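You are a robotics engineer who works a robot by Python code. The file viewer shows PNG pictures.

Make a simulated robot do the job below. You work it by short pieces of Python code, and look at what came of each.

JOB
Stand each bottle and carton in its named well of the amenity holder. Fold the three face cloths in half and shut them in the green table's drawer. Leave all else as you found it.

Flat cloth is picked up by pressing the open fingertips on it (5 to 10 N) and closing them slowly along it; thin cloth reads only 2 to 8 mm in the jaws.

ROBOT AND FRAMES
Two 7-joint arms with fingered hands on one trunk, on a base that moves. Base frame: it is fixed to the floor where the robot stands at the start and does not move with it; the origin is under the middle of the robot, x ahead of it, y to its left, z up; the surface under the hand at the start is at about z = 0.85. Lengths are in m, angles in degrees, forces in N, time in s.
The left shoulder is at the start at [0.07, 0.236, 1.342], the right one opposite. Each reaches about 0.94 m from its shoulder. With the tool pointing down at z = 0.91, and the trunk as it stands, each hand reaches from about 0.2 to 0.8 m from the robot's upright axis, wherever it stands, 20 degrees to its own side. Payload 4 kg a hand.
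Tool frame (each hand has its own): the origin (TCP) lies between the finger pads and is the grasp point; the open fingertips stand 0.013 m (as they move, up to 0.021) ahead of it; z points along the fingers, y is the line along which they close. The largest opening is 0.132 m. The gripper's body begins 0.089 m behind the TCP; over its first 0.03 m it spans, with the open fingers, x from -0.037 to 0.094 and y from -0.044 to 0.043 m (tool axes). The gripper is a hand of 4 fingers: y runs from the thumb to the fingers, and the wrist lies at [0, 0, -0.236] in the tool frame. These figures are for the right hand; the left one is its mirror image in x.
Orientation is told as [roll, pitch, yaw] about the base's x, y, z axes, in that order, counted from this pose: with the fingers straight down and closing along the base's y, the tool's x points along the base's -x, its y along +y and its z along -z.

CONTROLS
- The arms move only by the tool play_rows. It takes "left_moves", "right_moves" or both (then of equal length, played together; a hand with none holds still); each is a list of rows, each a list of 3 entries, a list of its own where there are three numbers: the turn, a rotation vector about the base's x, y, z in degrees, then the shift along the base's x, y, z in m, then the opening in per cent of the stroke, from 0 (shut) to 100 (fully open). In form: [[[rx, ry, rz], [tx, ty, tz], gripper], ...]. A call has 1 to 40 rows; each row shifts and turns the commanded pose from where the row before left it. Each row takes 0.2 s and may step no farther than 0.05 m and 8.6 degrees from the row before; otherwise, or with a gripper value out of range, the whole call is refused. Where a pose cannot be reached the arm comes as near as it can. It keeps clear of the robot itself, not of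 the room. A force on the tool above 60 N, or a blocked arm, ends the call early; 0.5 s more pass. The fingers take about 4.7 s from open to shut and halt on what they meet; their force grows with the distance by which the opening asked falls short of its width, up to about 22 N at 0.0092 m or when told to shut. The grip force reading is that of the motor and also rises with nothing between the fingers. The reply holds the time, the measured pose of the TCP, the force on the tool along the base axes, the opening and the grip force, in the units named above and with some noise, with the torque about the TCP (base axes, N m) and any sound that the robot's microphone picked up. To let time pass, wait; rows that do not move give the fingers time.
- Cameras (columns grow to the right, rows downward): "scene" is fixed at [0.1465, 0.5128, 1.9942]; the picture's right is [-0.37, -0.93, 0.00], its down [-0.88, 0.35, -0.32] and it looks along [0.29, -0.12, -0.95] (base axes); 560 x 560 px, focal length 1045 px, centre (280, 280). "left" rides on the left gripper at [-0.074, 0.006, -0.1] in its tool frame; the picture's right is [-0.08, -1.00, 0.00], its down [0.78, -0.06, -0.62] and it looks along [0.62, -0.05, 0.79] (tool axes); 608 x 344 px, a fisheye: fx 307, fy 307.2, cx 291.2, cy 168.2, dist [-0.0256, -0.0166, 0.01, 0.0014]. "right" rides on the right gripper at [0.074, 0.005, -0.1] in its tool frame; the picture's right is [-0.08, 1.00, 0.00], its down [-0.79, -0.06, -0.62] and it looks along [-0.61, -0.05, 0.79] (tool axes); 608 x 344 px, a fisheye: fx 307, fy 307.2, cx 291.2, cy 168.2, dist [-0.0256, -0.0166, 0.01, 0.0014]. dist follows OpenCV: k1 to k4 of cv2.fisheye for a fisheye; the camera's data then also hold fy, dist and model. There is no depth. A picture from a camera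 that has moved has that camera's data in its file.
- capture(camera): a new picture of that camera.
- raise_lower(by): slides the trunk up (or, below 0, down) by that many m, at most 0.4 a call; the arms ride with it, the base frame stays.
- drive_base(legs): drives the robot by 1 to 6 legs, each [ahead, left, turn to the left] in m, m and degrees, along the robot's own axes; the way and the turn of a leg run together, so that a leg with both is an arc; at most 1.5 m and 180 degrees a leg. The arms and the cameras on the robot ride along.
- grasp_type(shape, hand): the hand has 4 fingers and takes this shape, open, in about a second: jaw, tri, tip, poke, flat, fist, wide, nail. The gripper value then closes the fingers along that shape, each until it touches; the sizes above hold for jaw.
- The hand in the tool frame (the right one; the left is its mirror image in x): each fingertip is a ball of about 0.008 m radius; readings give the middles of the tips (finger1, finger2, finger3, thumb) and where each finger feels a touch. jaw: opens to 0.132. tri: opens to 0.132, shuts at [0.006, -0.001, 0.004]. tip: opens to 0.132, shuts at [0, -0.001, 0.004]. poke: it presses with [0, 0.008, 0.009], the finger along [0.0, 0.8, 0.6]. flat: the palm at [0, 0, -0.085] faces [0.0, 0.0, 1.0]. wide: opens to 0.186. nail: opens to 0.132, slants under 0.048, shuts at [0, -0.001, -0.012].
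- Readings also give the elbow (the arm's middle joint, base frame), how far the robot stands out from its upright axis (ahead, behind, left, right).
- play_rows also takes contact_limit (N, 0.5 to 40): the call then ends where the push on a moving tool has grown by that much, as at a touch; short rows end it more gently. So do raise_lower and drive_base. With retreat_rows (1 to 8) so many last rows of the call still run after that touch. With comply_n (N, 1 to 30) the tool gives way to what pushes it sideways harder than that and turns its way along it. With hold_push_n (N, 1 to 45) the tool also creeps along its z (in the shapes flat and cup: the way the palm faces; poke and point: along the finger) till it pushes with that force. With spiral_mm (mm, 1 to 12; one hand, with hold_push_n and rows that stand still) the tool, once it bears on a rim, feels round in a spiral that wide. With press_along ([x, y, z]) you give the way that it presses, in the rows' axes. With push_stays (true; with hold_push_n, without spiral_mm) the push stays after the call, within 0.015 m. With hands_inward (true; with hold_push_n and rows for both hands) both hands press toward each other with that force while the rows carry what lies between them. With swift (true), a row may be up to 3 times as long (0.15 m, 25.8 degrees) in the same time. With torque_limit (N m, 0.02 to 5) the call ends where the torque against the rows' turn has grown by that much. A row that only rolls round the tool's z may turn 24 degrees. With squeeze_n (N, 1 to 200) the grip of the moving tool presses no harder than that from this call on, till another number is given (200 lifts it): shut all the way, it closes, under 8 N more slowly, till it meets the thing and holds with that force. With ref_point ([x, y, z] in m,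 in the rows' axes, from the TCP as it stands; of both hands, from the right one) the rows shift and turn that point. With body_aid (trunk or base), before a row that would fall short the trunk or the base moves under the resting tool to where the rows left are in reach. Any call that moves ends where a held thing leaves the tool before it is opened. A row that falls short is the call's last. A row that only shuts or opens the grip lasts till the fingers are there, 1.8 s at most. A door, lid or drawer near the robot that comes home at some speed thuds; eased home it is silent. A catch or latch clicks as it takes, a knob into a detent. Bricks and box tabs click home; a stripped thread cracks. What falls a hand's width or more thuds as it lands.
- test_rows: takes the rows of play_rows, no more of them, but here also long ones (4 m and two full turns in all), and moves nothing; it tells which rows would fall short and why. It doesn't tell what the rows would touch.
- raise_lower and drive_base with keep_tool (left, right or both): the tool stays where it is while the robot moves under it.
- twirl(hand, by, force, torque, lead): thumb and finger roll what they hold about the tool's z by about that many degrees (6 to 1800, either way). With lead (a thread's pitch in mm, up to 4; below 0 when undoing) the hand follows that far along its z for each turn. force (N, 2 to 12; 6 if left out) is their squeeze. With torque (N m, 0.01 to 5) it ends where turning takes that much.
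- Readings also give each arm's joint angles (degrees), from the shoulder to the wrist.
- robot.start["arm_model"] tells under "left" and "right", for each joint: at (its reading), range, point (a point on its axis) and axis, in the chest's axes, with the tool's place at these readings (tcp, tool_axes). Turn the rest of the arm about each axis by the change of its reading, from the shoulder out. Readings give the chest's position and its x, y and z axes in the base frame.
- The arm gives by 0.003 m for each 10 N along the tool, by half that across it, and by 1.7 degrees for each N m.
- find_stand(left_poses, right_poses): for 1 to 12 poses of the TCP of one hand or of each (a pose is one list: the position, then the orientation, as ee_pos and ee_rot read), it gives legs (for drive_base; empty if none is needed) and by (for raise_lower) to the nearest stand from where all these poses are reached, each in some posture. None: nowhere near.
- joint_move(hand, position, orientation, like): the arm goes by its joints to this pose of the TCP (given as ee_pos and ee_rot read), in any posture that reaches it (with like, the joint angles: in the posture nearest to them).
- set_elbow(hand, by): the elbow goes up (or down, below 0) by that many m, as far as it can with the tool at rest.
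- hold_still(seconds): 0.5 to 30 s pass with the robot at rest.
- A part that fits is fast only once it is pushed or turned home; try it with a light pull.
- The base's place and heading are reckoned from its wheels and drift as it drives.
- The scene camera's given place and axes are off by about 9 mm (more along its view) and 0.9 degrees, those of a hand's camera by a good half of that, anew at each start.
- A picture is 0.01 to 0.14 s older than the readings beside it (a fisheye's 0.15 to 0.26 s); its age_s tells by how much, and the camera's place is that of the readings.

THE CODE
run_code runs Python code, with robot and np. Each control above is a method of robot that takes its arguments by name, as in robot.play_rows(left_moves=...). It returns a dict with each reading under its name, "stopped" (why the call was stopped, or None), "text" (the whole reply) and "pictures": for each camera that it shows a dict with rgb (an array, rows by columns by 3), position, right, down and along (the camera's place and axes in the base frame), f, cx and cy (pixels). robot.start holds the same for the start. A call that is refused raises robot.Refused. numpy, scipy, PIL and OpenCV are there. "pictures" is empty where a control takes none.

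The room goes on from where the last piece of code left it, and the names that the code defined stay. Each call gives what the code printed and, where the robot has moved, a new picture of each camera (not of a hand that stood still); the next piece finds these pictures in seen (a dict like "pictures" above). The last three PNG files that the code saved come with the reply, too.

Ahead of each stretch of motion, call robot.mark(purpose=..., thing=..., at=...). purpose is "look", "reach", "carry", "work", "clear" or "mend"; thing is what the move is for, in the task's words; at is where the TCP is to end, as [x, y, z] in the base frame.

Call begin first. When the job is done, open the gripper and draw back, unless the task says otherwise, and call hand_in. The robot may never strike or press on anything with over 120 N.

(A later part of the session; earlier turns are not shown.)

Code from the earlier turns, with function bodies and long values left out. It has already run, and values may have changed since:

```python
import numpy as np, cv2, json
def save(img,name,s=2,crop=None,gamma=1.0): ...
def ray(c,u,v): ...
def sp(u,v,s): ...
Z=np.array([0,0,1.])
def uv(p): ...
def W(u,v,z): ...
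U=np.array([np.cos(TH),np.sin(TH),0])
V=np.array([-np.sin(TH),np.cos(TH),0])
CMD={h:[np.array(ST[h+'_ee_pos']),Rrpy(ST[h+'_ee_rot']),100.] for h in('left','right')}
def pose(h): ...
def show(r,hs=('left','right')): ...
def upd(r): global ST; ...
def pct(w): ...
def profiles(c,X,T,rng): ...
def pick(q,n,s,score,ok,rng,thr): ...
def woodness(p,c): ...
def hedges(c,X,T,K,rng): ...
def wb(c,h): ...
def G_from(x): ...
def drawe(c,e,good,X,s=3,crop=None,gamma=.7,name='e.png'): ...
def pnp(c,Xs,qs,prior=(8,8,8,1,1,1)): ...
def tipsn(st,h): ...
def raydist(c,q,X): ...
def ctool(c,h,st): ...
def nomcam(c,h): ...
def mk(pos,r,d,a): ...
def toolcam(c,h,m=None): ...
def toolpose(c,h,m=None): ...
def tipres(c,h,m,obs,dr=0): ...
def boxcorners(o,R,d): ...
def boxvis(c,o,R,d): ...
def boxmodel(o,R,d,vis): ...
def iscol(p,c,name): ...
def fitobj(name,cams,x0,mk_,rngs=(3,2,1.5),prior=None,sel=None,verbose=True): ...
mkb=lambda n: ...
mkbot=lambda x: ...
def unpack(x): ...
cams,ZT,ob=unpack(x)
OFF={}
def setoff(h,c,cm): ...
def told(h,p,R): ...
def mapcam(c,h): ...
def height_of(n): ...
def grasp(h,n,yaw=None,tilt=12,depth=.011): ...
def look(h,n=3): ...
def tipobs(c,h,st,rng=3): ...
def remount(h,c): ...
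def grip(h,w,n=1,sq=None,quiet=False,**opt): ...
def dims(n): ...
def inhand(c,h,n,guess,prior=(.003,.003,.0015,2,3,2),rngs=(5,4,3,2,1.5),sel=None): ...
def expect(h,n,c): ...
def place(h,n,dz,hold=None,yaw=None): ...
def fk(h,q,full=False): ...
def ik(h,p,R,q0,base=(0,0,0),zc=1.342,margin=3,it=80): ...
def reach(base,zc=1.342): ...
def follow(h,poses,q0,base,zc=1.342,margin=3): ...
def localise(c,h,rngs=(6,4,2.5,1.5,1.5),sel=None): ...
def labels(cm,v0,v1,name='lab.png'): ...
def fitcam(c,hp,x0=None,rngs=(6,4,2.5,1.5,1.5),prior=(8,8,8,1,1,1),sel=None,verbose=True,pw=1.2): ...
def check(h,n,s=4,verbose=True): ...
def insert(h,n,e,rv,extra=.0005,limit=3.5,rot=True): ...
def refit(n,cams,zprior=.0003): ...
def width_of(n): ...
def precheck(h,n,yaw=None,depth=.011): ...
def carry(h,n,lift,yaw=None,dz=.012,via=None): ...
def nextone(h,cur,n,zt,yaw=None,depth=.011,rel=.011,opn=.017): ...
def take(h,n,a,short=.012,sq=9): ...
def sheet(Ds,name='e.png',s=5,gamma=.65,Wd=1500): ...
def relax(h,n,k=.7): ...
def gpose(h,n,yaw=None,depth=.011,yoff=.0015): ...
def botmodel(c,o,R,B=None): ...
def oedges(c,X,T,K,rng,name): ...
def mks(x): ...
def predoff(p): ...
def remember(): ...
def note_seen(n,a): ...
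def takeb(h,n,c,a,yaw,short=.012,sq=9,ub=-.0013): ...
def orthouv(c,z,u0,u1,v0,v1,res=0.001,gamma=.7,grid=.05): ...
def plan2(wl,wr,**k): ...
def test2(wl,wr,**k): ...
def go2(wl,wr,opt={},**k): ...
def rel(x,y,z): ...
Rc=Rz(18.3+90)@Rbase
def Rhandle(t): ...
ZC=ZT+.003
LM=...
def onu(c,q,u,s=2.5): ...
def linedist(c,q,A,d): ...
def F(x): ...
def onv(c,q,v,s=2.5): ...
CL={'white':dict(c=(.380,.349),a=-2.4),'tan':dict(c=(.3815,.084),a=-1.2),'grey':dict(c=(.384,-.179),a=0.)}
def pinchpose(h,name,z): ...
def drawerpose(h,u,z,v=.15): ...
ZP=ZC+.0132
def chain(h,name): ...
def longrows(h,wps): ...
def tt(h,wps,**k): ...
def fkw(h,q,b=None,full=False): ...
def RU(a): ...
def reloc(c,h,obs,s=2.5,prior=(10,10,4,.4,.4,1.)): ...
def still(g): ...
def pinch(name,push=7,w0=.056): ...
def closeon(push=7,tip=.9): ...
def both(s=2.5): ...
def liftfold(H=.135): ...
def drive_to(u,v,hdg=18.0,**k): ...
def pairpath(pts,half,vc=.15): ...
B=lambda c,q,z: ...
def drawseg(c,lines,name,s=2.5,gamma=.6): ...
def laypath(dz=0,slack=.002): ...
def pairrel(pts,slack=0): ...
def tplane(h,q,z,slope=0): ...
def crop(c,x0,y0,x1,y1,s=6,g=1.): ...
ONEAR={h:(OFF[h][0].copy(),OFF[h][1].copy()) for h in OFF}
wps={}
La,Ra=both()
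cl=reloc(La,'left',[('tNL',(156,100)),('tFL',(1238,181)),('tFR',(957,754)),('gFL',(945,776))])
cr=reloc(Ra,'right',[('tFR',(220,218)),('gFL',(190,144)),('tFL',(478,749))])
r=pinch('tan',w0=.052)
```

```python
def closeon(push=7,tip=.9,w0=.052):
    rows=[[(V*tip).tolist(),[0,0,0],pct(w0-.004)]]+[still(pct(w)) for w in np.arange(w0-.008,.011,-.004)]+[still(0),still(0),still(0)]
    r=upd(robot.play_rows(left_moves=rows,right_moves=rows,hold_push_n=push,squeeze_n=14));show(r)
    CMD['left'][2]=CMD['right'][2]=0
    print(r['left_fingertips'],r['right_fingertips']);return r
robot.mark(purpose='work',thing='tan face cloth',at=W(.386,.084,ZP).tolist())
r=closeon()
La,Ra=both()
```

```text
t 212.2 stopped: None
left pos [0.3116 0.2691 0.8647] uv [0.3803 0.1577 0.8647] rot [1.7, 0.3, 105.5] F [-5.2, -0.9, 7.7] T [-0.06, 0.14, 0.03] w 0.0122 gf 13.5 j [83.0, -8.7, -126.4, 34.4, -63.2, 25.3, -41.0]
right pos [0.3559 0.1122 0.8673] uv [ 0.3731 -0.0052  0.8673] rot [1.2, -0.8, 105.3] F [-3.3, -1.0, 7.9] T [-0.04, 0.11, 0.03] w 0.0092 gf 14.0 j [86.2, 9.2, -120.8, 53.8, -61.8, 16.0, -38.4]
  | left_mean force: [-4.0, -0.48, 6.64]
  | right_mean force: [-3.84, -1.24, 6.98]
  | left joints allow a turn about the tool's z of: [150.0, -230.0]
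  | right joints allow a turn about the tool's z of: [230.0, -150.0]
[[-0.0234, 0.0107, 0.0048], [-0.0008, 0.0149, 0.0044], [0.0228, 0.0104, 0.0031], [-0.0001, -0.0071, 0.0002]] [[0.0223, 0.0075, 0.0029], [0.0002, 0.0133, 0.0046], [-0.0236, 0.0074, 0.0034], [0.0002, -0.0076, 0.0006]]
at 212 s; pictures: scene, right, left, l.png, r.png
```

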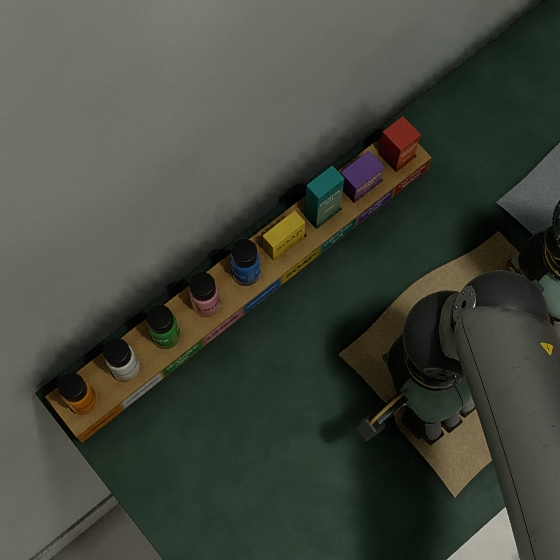

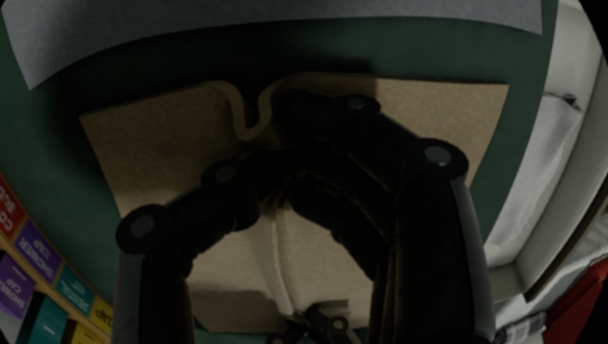

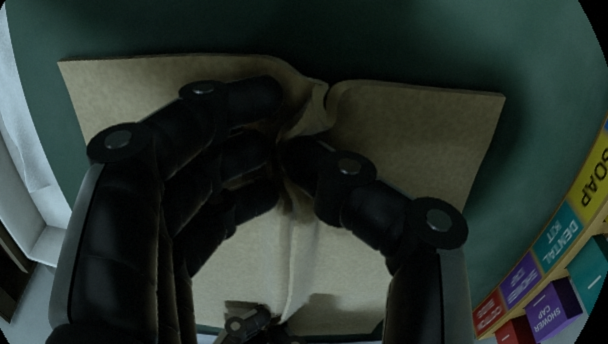

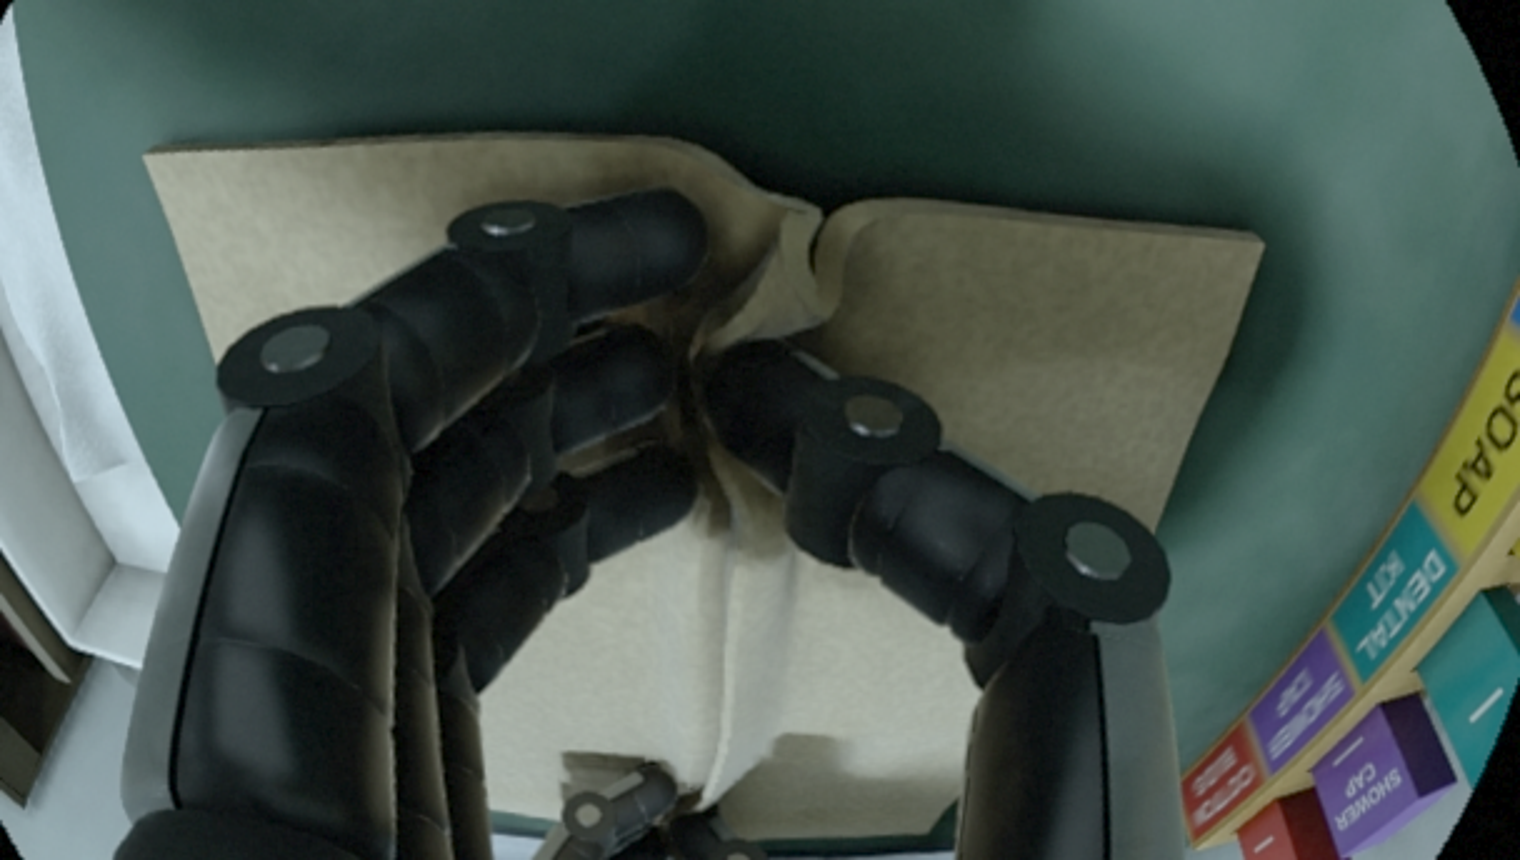

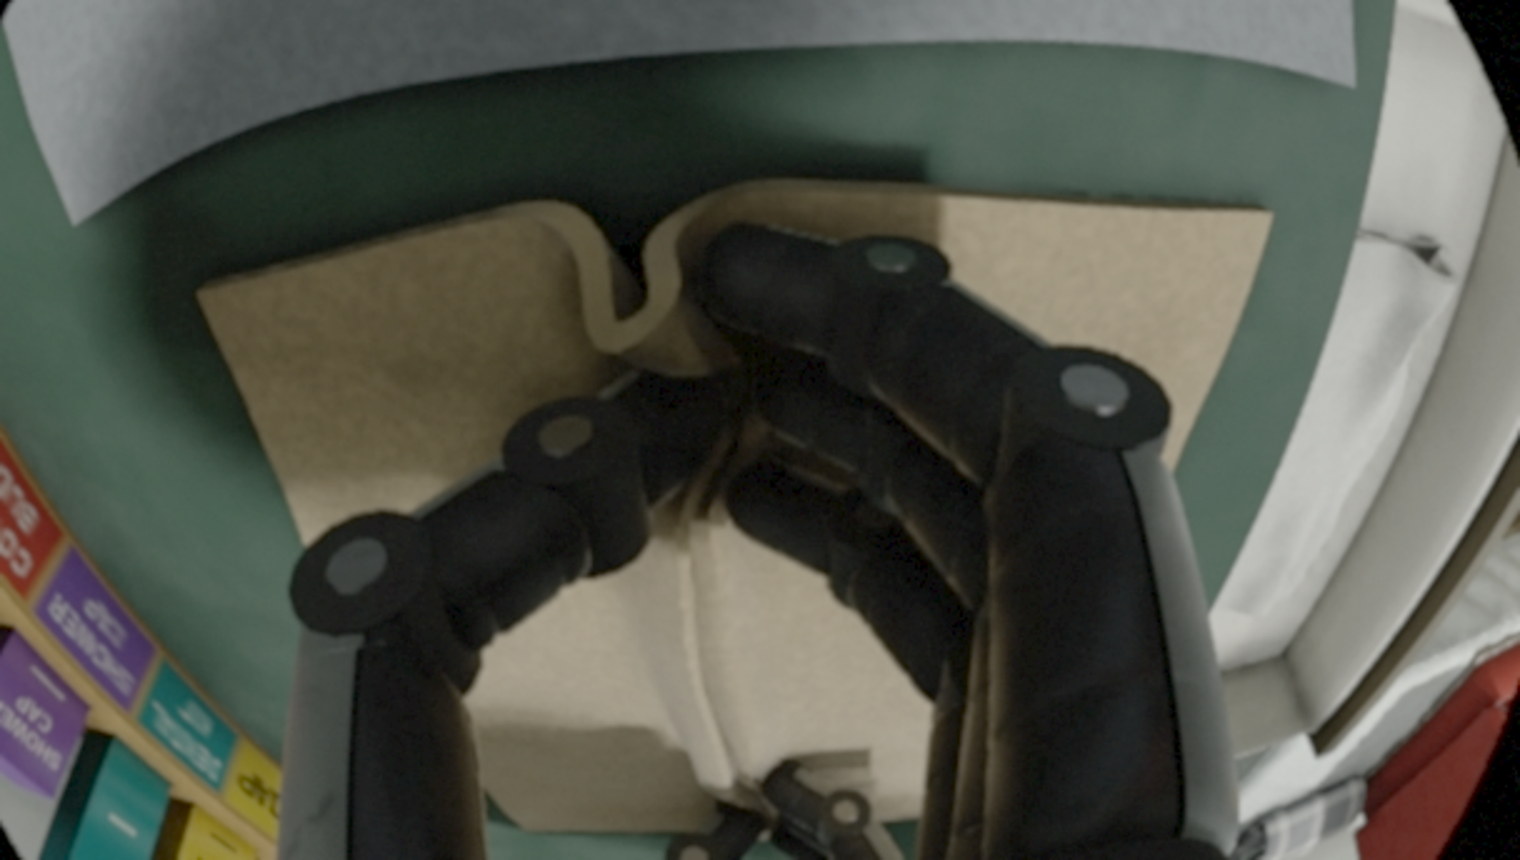

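```python
cl=mapcam(La,'left');cr=mapcam(Ra,'right')
for nm,c,pts in (('L',cl,[(143,156),(1264,245),(820,215)]),('R',cr,[(198,294),(1272,212),(75,226),(1356,88),(630,260)])):
    for q in pts: print(nm,q,B(c,q,ZC).round(4))
for h in OFF: print(uv(pose(h)[0]+OFF[h][0]))
robot.mark(purpose='work',thing='tan face cloth',at=W(.386,.084,ZP+.135).tolist())
r=liftfold()
La,Ra=both()
```

```text
L (143, 156) [0.2803 0.2117 0.8565]
L (1264, 245) [0.4812 0.203  0.8565]
L (820, 215) [0.3993 0.1973 0.8565]
R (198, 294) [ 0.475  -0.0344  0.8565]
R (1272, 212) [ 0.2705 -0.0277  0.8565]
R (75, 226) [ 0.503  -0.0572  0.8565]
R (1356, 88) [ 0.2525 -0.0546  0.8565]
R (630, 260) [ 0.3885 -0.0252  0.8565]
[0.3862 0.1722 0.8672]
[ 0.3797 -0.0022  0.8705]
t 215.6 stopped: None
left pos [0.3137 0.2703 0.9955] uv [0.3827 0.1581 0.9955] rot [0.7, 0.1, 105.4] F [0.5, -1.0, -0.4] T [-0.08, 0.03, -0.01] w 0.0025 gf 14.0 j [97.6, -0.6, -116.3, 52.9, -73.1, 22.2, -37.2]
right pos [0.3582 0.1118 0.9992] uv [ 0.3752 -0.0063  0.9992] rot [0.0, -0.6, 105.4] F [-0.1, 1.4, 0.0] T [0.03, 0.06, 0.02] w 0.0036 gf 13.7 j [99.4, 15.3, -114.5, 67.5, -72.2, 16.8, -34.9]
  | left joints allow a turn about the tool's z of: [160.0, -220.0]
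  | right joints allow a turn about the tool's z of: [210.0, -150.0]
at 217 s; pictures: scene, right, left, l.png, r.png
```

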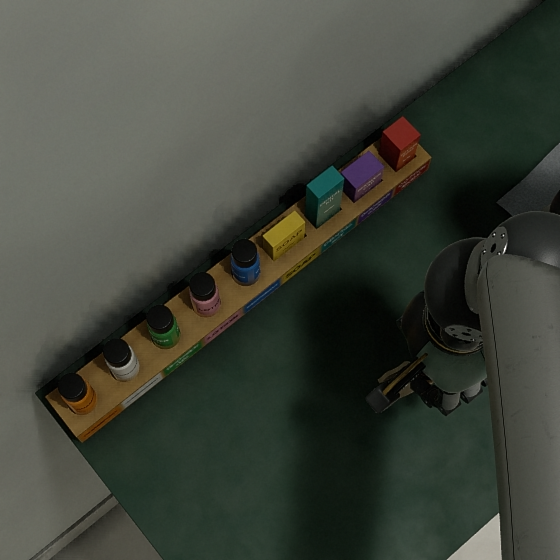

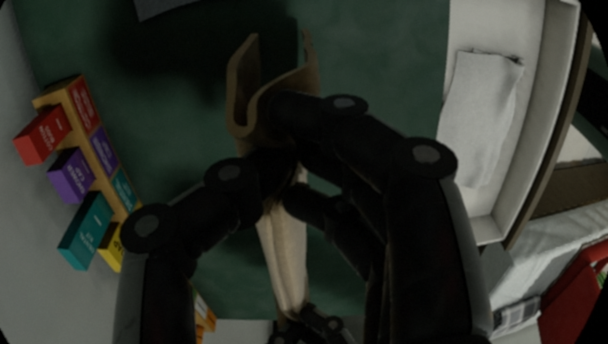

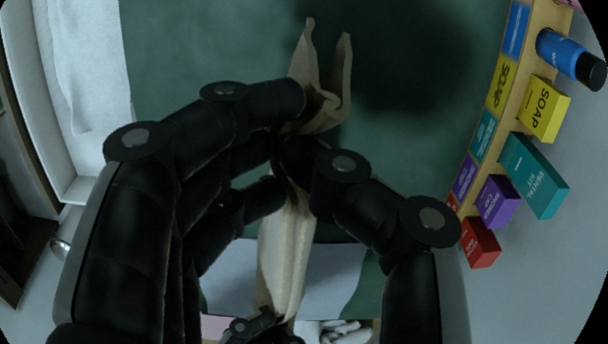

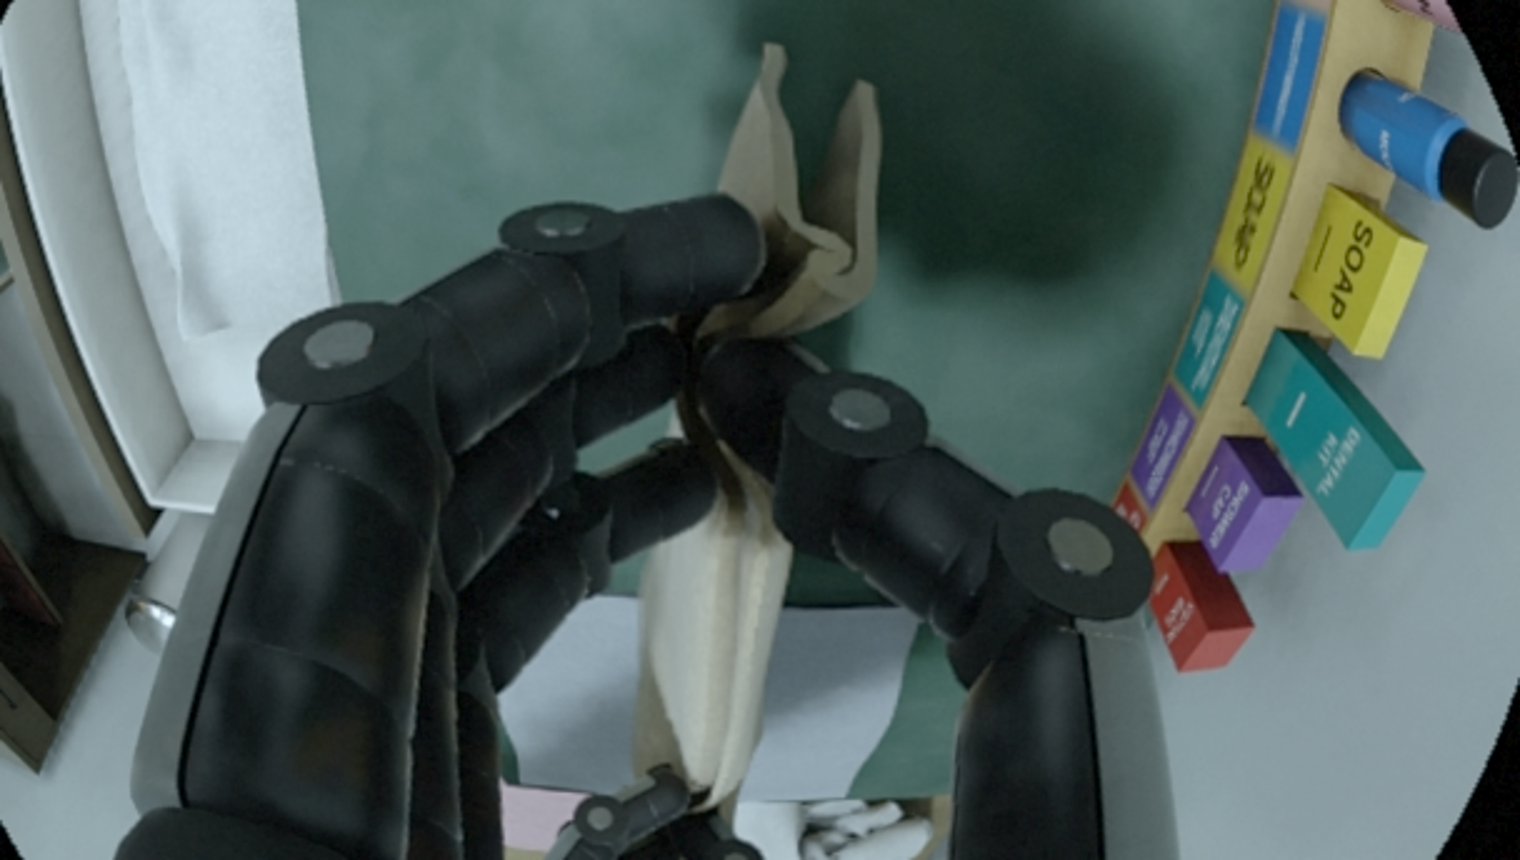

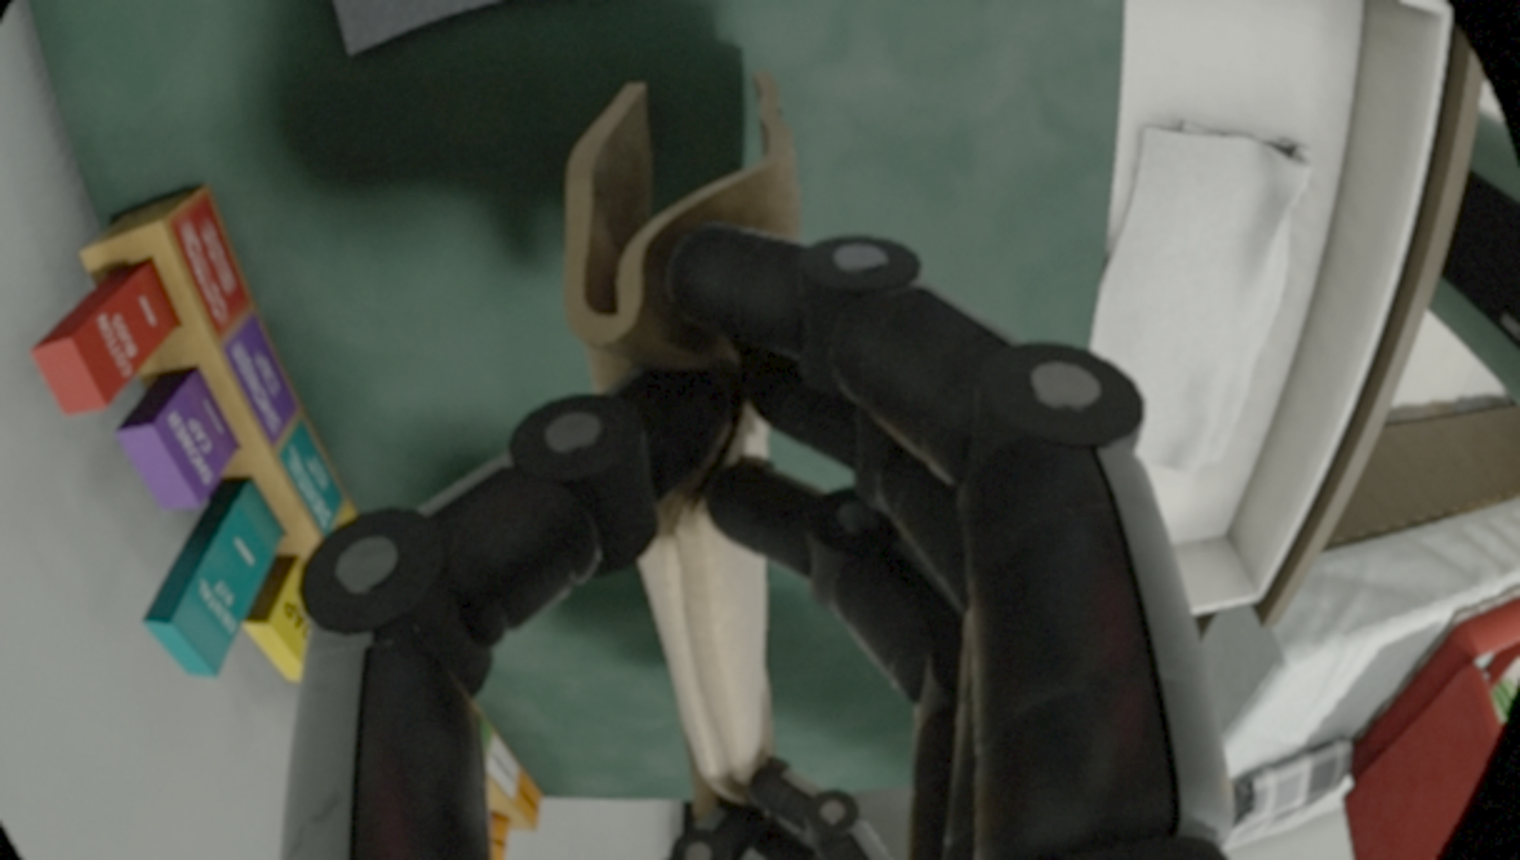

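```python
def xplane(c,h,q,x):
    p,R=toolpose(c,h);d=R.T@ray(c,*sp(*q,2.5));o=R.T@(np.array(c['position'])-p);t=(x-o[0])/d[0];return (o+t*d).round(4)
print('thumb L',[xplane(La,'left',q,-.011) for q in [(860,408),(1080,545),(925,420),(1150,560)]])
print('finger L',[xplane(La,'left',q,-.034) for q in [(560,223),(338,345),(500,232),(258,365)]])
print('cloth L',[xplane(La,'left',q,-.035) for q in [(773,45),(865,82),(850,265)]])
print('cloth R',[xplane(Ra,'right',q,.032) for q in [(763,74),(636,85),(600,330)]])
print('cloth L',[xplane(La,'left',q,-.04) for q in [(773,45),(865,82)]])
print('cloth R',[xplane(Ra,'right',q,.027) for q in [(763,74),(636,85)]])
cl=mapcam(La,'left');cr=mapcam(Ra,'right')
print([B(cr,q,.746).round(3) for q in [(1143,127),(1185,122),(1300,150),(1310,165),(1205,468),(1135,470)]])
print([B(cr,q,ZT).round(3) for q in [(1125,20),(1110,230)]],[B(cl,q,ZT).round(3) for q in [(300,20),(325,230)]])
```

```text
thumb L [array([-0.011 , -0.0179, -0.0152]), array([-0.011 , -0.0436, -0.0409]), array([-0.011 , -0.0272, -0.017 ]), array([-0.011 , -0.0537, -0.0436])]
finger L [array([-0.034 ,  0.0242, -0.0105]), array([-0.034 ,  0.0419, -0.0411]), array([-0.034 ,  0.0314, -0.0138]), array([-0.034 ,  0.0498, -0.0452])]
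cloth L [array([-0.035 , -0.0107,  0.1319]), array([-0.035 , -0.0316,  0.09  ]), array([-0.035 , -0.0118, -0.0195])]
cloth R [array([0.032 , 0.0103, 0.0943]), array([ 0.032 , -0.0219,  0.0942]), array([ 0.032 , -0.0124, -0.0291])]
cloth L [array([-0.04  , -0.0086,  0.1019]), array([-0.04  , -0.0268,  0.0654])]
cloth R [array([0.027 , 0.011 , 0.1176]), array([ 0.027 , -0.0252,  0.1174])]
[array([0.17 , 0.029, 0.746]), array([0.143, 0.025, 0.746]), array([0.055, 0.035, 0.746]), array([0.044, 0.044, 0.746]), array([0.067, 0.275, 0.746]), array([0.13 , 0.268, 0.746])]
[array([ 0.24 , -0.043,  0.854]), array([0.24 , 0.038, 0.854])] [array([0.244, 0.219, 0.854]), array([0.242, 0.138, 0.854])]
at 217 s; pictures: none, as the robot has not moved
```

```python
OFAR={h:(OFF[h][0].copy(),OFF[h][1].copy()) for h in OFF}
for h in OFF: OFF[h]=(ONEAR[h][0].copy(),ONEAR[h][1].copy())
def laypath(pts,half=.081,vc=.1425):
    out=[]
    for h,sg,du,dz in(('left',1,-.001,-.004),('right',-1,-.0055,-.0005)):
        R=told(h,np.zeros(3),Rc)[1]
        out.append([(W(p[0]+du,(p[2] if len(p)>2 else vc)+sg*half,p[1]+dz),R) for p in pts])
    return out
for h in CMD: CMD[h][0],CMD[h][1]=pose(h)
wl,wr=laypath([(.205,.995),(.205,.90),(.208,.859),(.185,.833),(.125,.797),(.10,.784),(.088,.779)])
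ok=test2(wl,wr,step=.015,blend=.025)
a,b,pa,pb_=plan2(wl,wr,step=.015,blend=.025)
print(np.array([uv(p[0]) for p in pa]).round(3))
```

```text
32 every row is in reach
[[0.376 0.161 0.995]
 [0.362 0.166 0.995]
 [0.348 0.171 0.995]
 [0.334 0.176 0.994]
 [0.32  0.181 0.994]
 [0.306 0.186 0.994]
 [0.292 0.191 0.993]
 [0.278 0.196 0.993]
 [0.264 0.202 0.993]
 [0.25  0.207 0.992]
 [0.236 0.212 0.992]
 [0.222 0.217 0.991]
 [0.21  0.221 0.985]
 [0.204 0.223 0.971]
 [0.204 0.224 0.956]
 [0.204 0.224 0.942]
 [0.204 0.224 0.927]
 [0.204 0.224 0.912]
 [0.204 0.224 0.897]
 [0.205 0.224 0.882]
 [0.206 0.224 0.867]
 [0.203 0.224 0.853]
 [0.194 0.224 0.841]
 [0.184 0.223 0.83 ]
 [0.172 0.224 0.822]
 [0.159 0.224 0.814]
 [0.146 0.224 0.806]
 [0.133 0.223 0.799]
 [0.12  0.223 0.791]
 [0.107 0.224 0.784]
 [0.094 0.223 0.778]
 [0.087 0.223 0.775]]
at 217 s; pictures: scene
```

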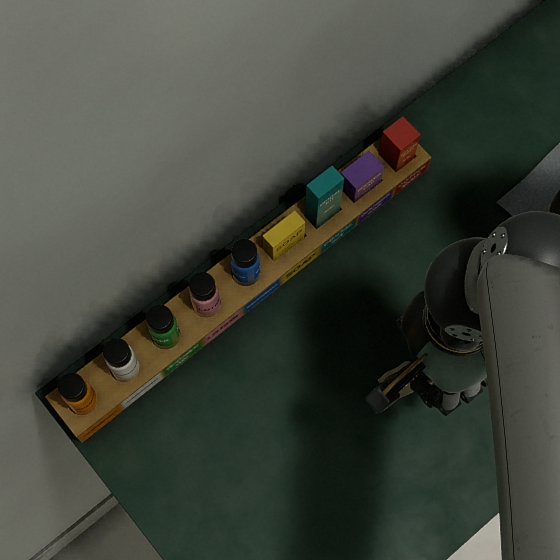

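```python
robot.mark(purpose='carry',thing='tan face cloth',at=W(.085,.15,.779).tolist())
r=go2(wl,wr,step=.015,blend=.025)
La,Ra=both()
```

```text
t 224.8 stopped: None
left pos [0.0124 0.2402 0.7747] uv [0.0872 0.2242 0.7747] rot [0.5, 0.2, 107.4] F [-0.2, 0.1, 0.3] T [-0.1, -0.05, 0.0] w 0.0013 gf 13.9 j [75.0, 21.4, -123.0, 107.9, -56.3, -24.1, -7.0]
right pos [0.0596 0.0847 0.7785] uv [0.0832 0.0617 0.7785] rot [0.0, -0.5, 107.7] F [0.2, 0.7, 0.2] T [0.0, 0.05, -0.01] w 0.0032 gf 14.1 j [75.5, 16.3, -122.8, 106.7, -57.1, -23.6, -2.7]
  | left joints allow a turn about the tool's z of: [170.0, -190.0]
  | right joints allow a turn about the tool's z of: [190.0, -180.0]
at 225 s; pictures: scene, right, left, l.png, r.png
```

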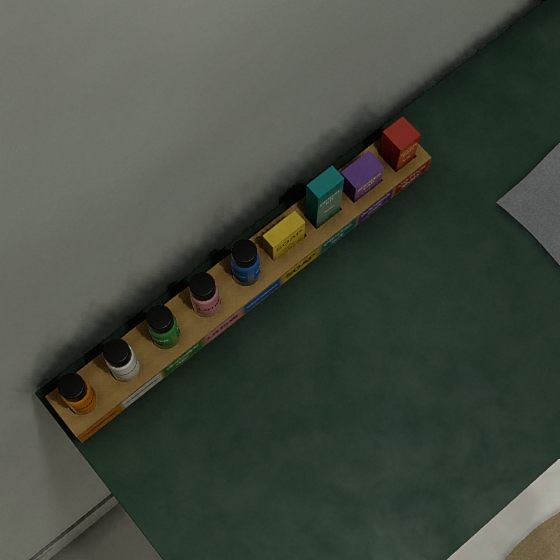

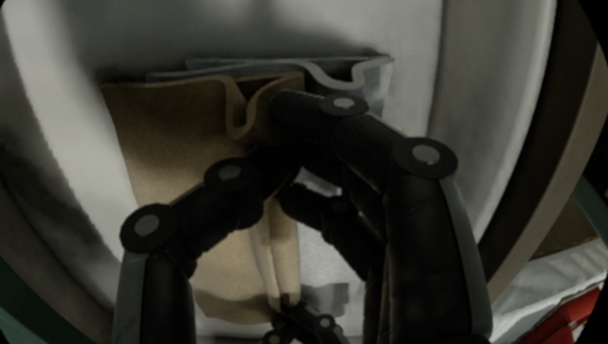

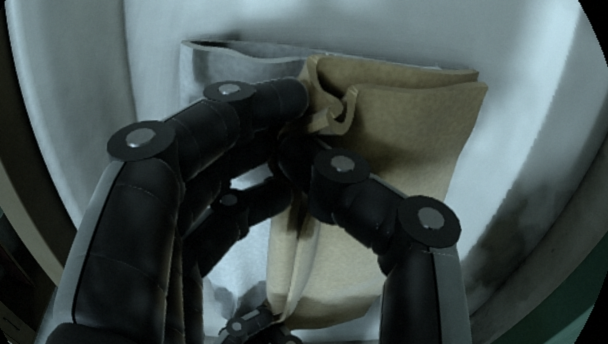

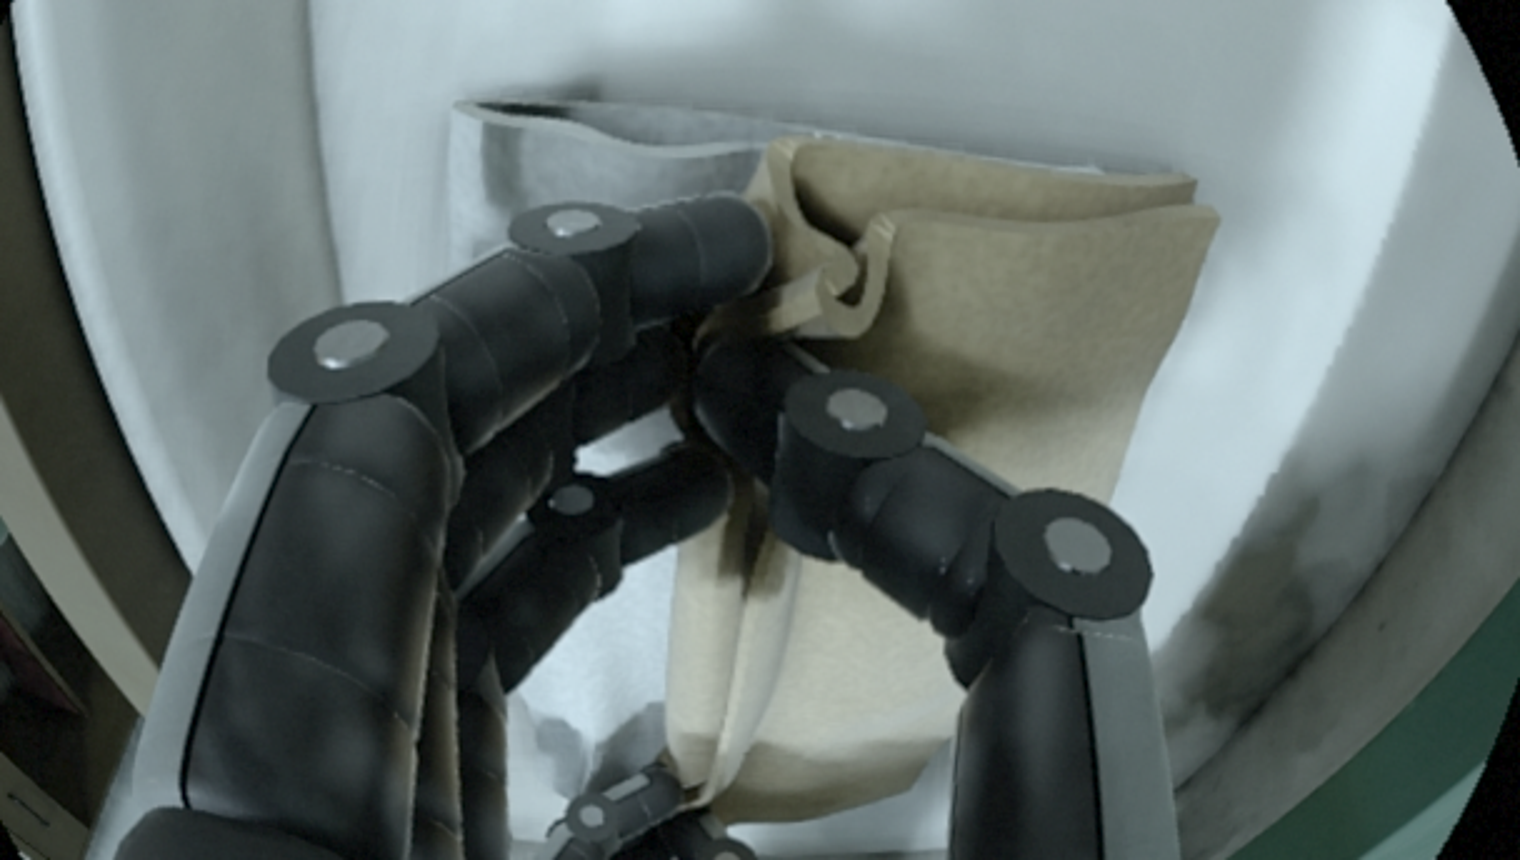

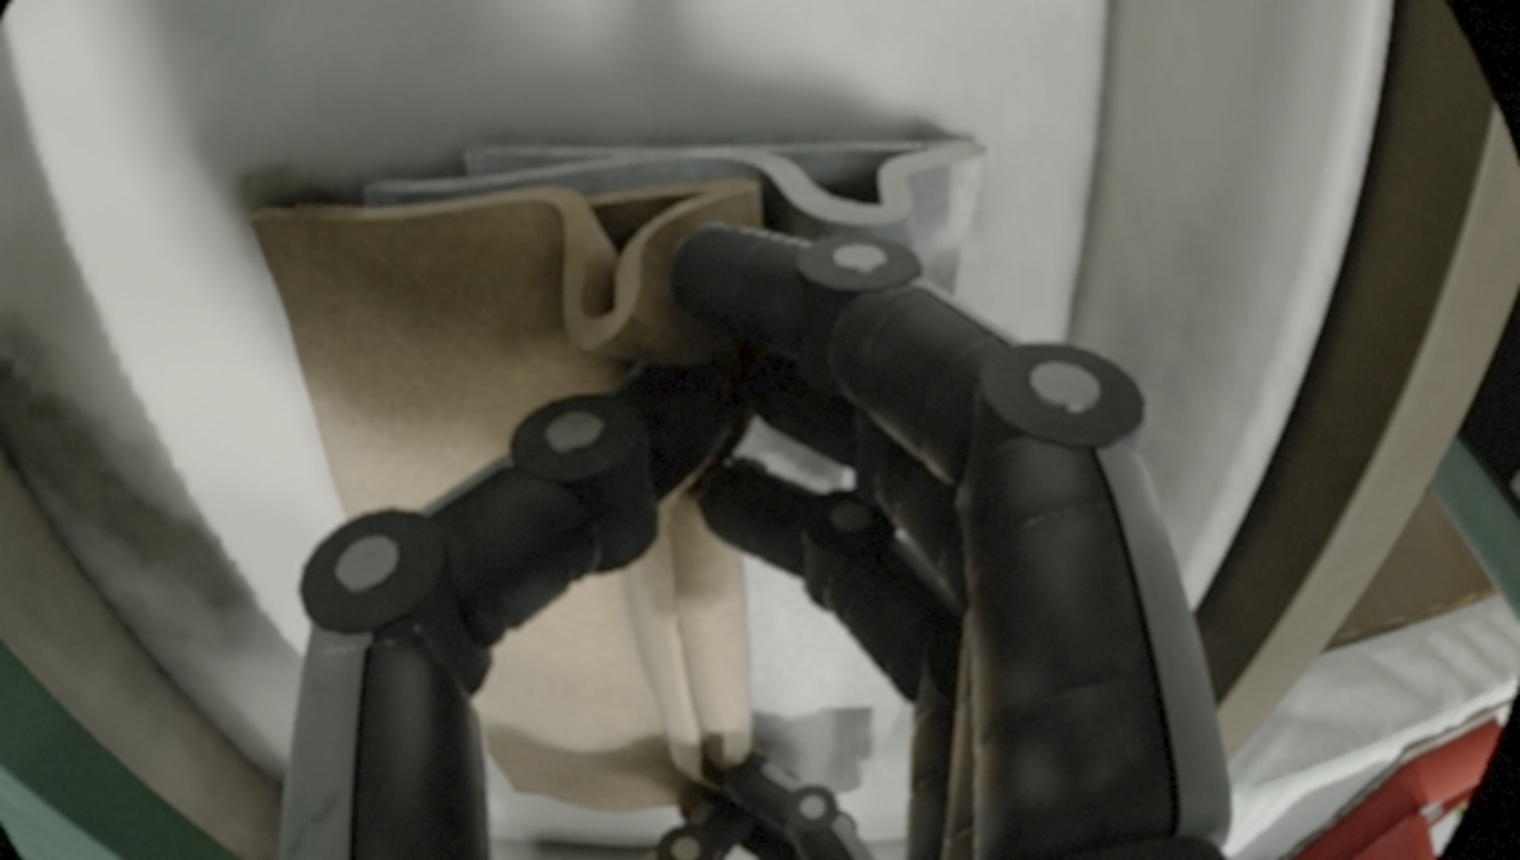

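```python
def vplane(c,q,v):
    d=ray(c,*sp(*q,2.5));o=np.array(c['position']);t=(v-o@V)/(d@V);return uv(o+t*d)
cl=mapcam(La,'left');cr=mapcam(Ra,'right')
print('cams',uv(cl['position']),uv(cr['position']))
print('tan R',[B(cr,q,z).round(3) for q,z in [((250,215),.75),((550,195),.757),((760,182),.755),((595,335),.79)]])
print('white R',[B(cr,q,.745).round(3) for q in [(467,150),(365,187),(985,148)]])
print('tan L',[B(cl,q,z).round(3) for q,z in [((1195,180),.745),((1220,212),.752),((780,142),.753),((850,325),.79)]])
print('white L',[B(cl,q,.745).round(3) for q in [(455,103),(1100,168)]])
for v in(.03,.035):
    P=np.array([vplane(cr,q,v) for q in [(250,215),(400,212),(550,195),(577,240),(575,310),(595,335),(622,310),(630,255),(680,210),(760,185)]]);print(v,P[:,[0,2]].round(3).tolist(),np.linalg.norm(np.diff(P,axis=0),axis=1).sum())
```

```text
cams [0.0828 0.3022 0.8752] [ 0.0782 -0.0067  0.8753]
tan R [array([0.179, 0.032, 0.75 ]), array([0.112, 0.036, 0.757]), array([0.078, 0.038, 0.755]), array([0.101, 0.044, 0.79 ])]
white R [array([0.13 , 0.029, 0.745]), array([0.153, 0.033, 0.745]), array([0.036, 0.036, 0.745])]
tan L [array([0.182, 0.27 , 0.745]), array([0.185, 0.266, 0.752]), array([0.095, 0.266, 0.753]), array([0.103, 0.253, 0.79 ])]
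white L [array([0.038, 0.269, 0.745]), array([0.158, 0.268, 0.745])]
0.03 [[0.175, 0.755], [0.133, 0.771], [0.108, 0.773], [0.1, 0.791], [0.097, 0.809], [0.094, 0.814], [0.092, 0.809], [0.093, 0.797], [0.088, 0.784], [0.078, 0.777]] 0.15725099239851878
0.035 [[0.188, 0.739], [0.141, 0.757], [0.112, 0.759], [0.103, 0.779], [0.1, 0.799], [0.097, 0.805], [0.094, 0.8], [0.095, 0.786], [0.089, 0.772], [0.078, 0.764]] 0.17868573256811232
at 225 s; pictures: none, as the robot has not moved
```

```python
def release(lean=15,du=(.011,.015),test=False):
    rows=[[[0,0,0],(-U*du[0]*f).tolist(),pct(w)] for w,f in ((.012,.4),(.017,.3),(.022,.3))]
    rows+=[[(V*lean/4).tolist(),(-U*du[1]/4+Z*.0005).tolist(),pct(.022)]]*4
    rows+=[[(-V*a).tolist(),(U*b+Z*dz).tolist(),pct(.026)] for a,b,dz in ((0,0,.008),(0,0,.014),(lean*.2,.002,.02),(lean*.3,.006,.022),(lean*.3,.008,.02),(lean*.2,.008,.014))]
    if test:
        print(robot.test_rows(left_moves=rows,right_moves=rows)['text'].split('\nleft fingertips')[0]);return
    r=upd(robot.play_rows(left_moves=rows,right_moves=rows));show(r)
    for h in CMD:
        CMD[h][0],CMD[h][1]=pose(h);CMD[h][2]=pct(.026)
    return r
release(test=True)
```

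```text
every row is in reach
at 225 s; pictures: scene
```

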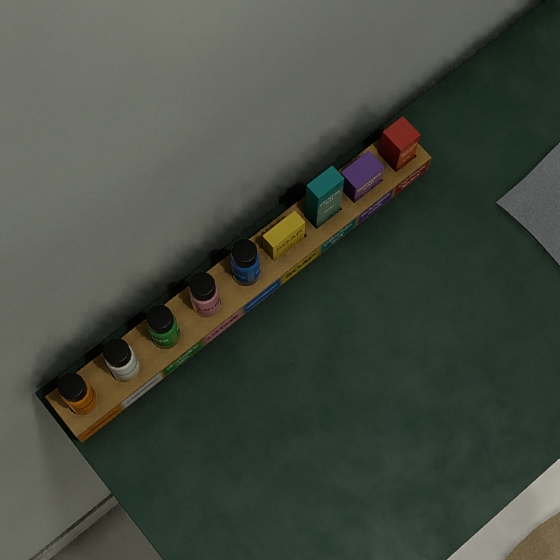

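```python
robot.mark(purpose='clear',thing='tan face cloth',at=W(.086,.15,.879).tolist())
r=release()
La,Ra=both()
```

```text
t 228.0 stopped: None
left pos [0.0111 0.2389 0.875 ] uv [0.0856 0.2233 0.875 ] rot [0.5, 0.5, 107.5] F [0.1, 0.4, 0.0] T [-0.06, 0.03, -0.01] w 0.0256 gf 0.0 j [85.6, 24.3, -116.8, 122.0, -66.7, -18.0, 4.7]
right pos [0.0574 0.084  0.8788] uv [0.0809 0.0617 0.8788] rot [0.2, -0.3, 107.8] F [-0.1, -0.3, 0.1] T [0.06, -0.01, 0.01] w 0.0252 gf 0.0 j [86.1, 18.7, -116.2, 120.4, -67.3, -16.8, 8.9]
  | left joints allow a turn about the tool's z of: [180.0, -170.0]
  | right joints allow a turn about the tool's z of: [160.0, -190.0]
at 228 s; pictures: scene, right, left, l.png, r.png
```

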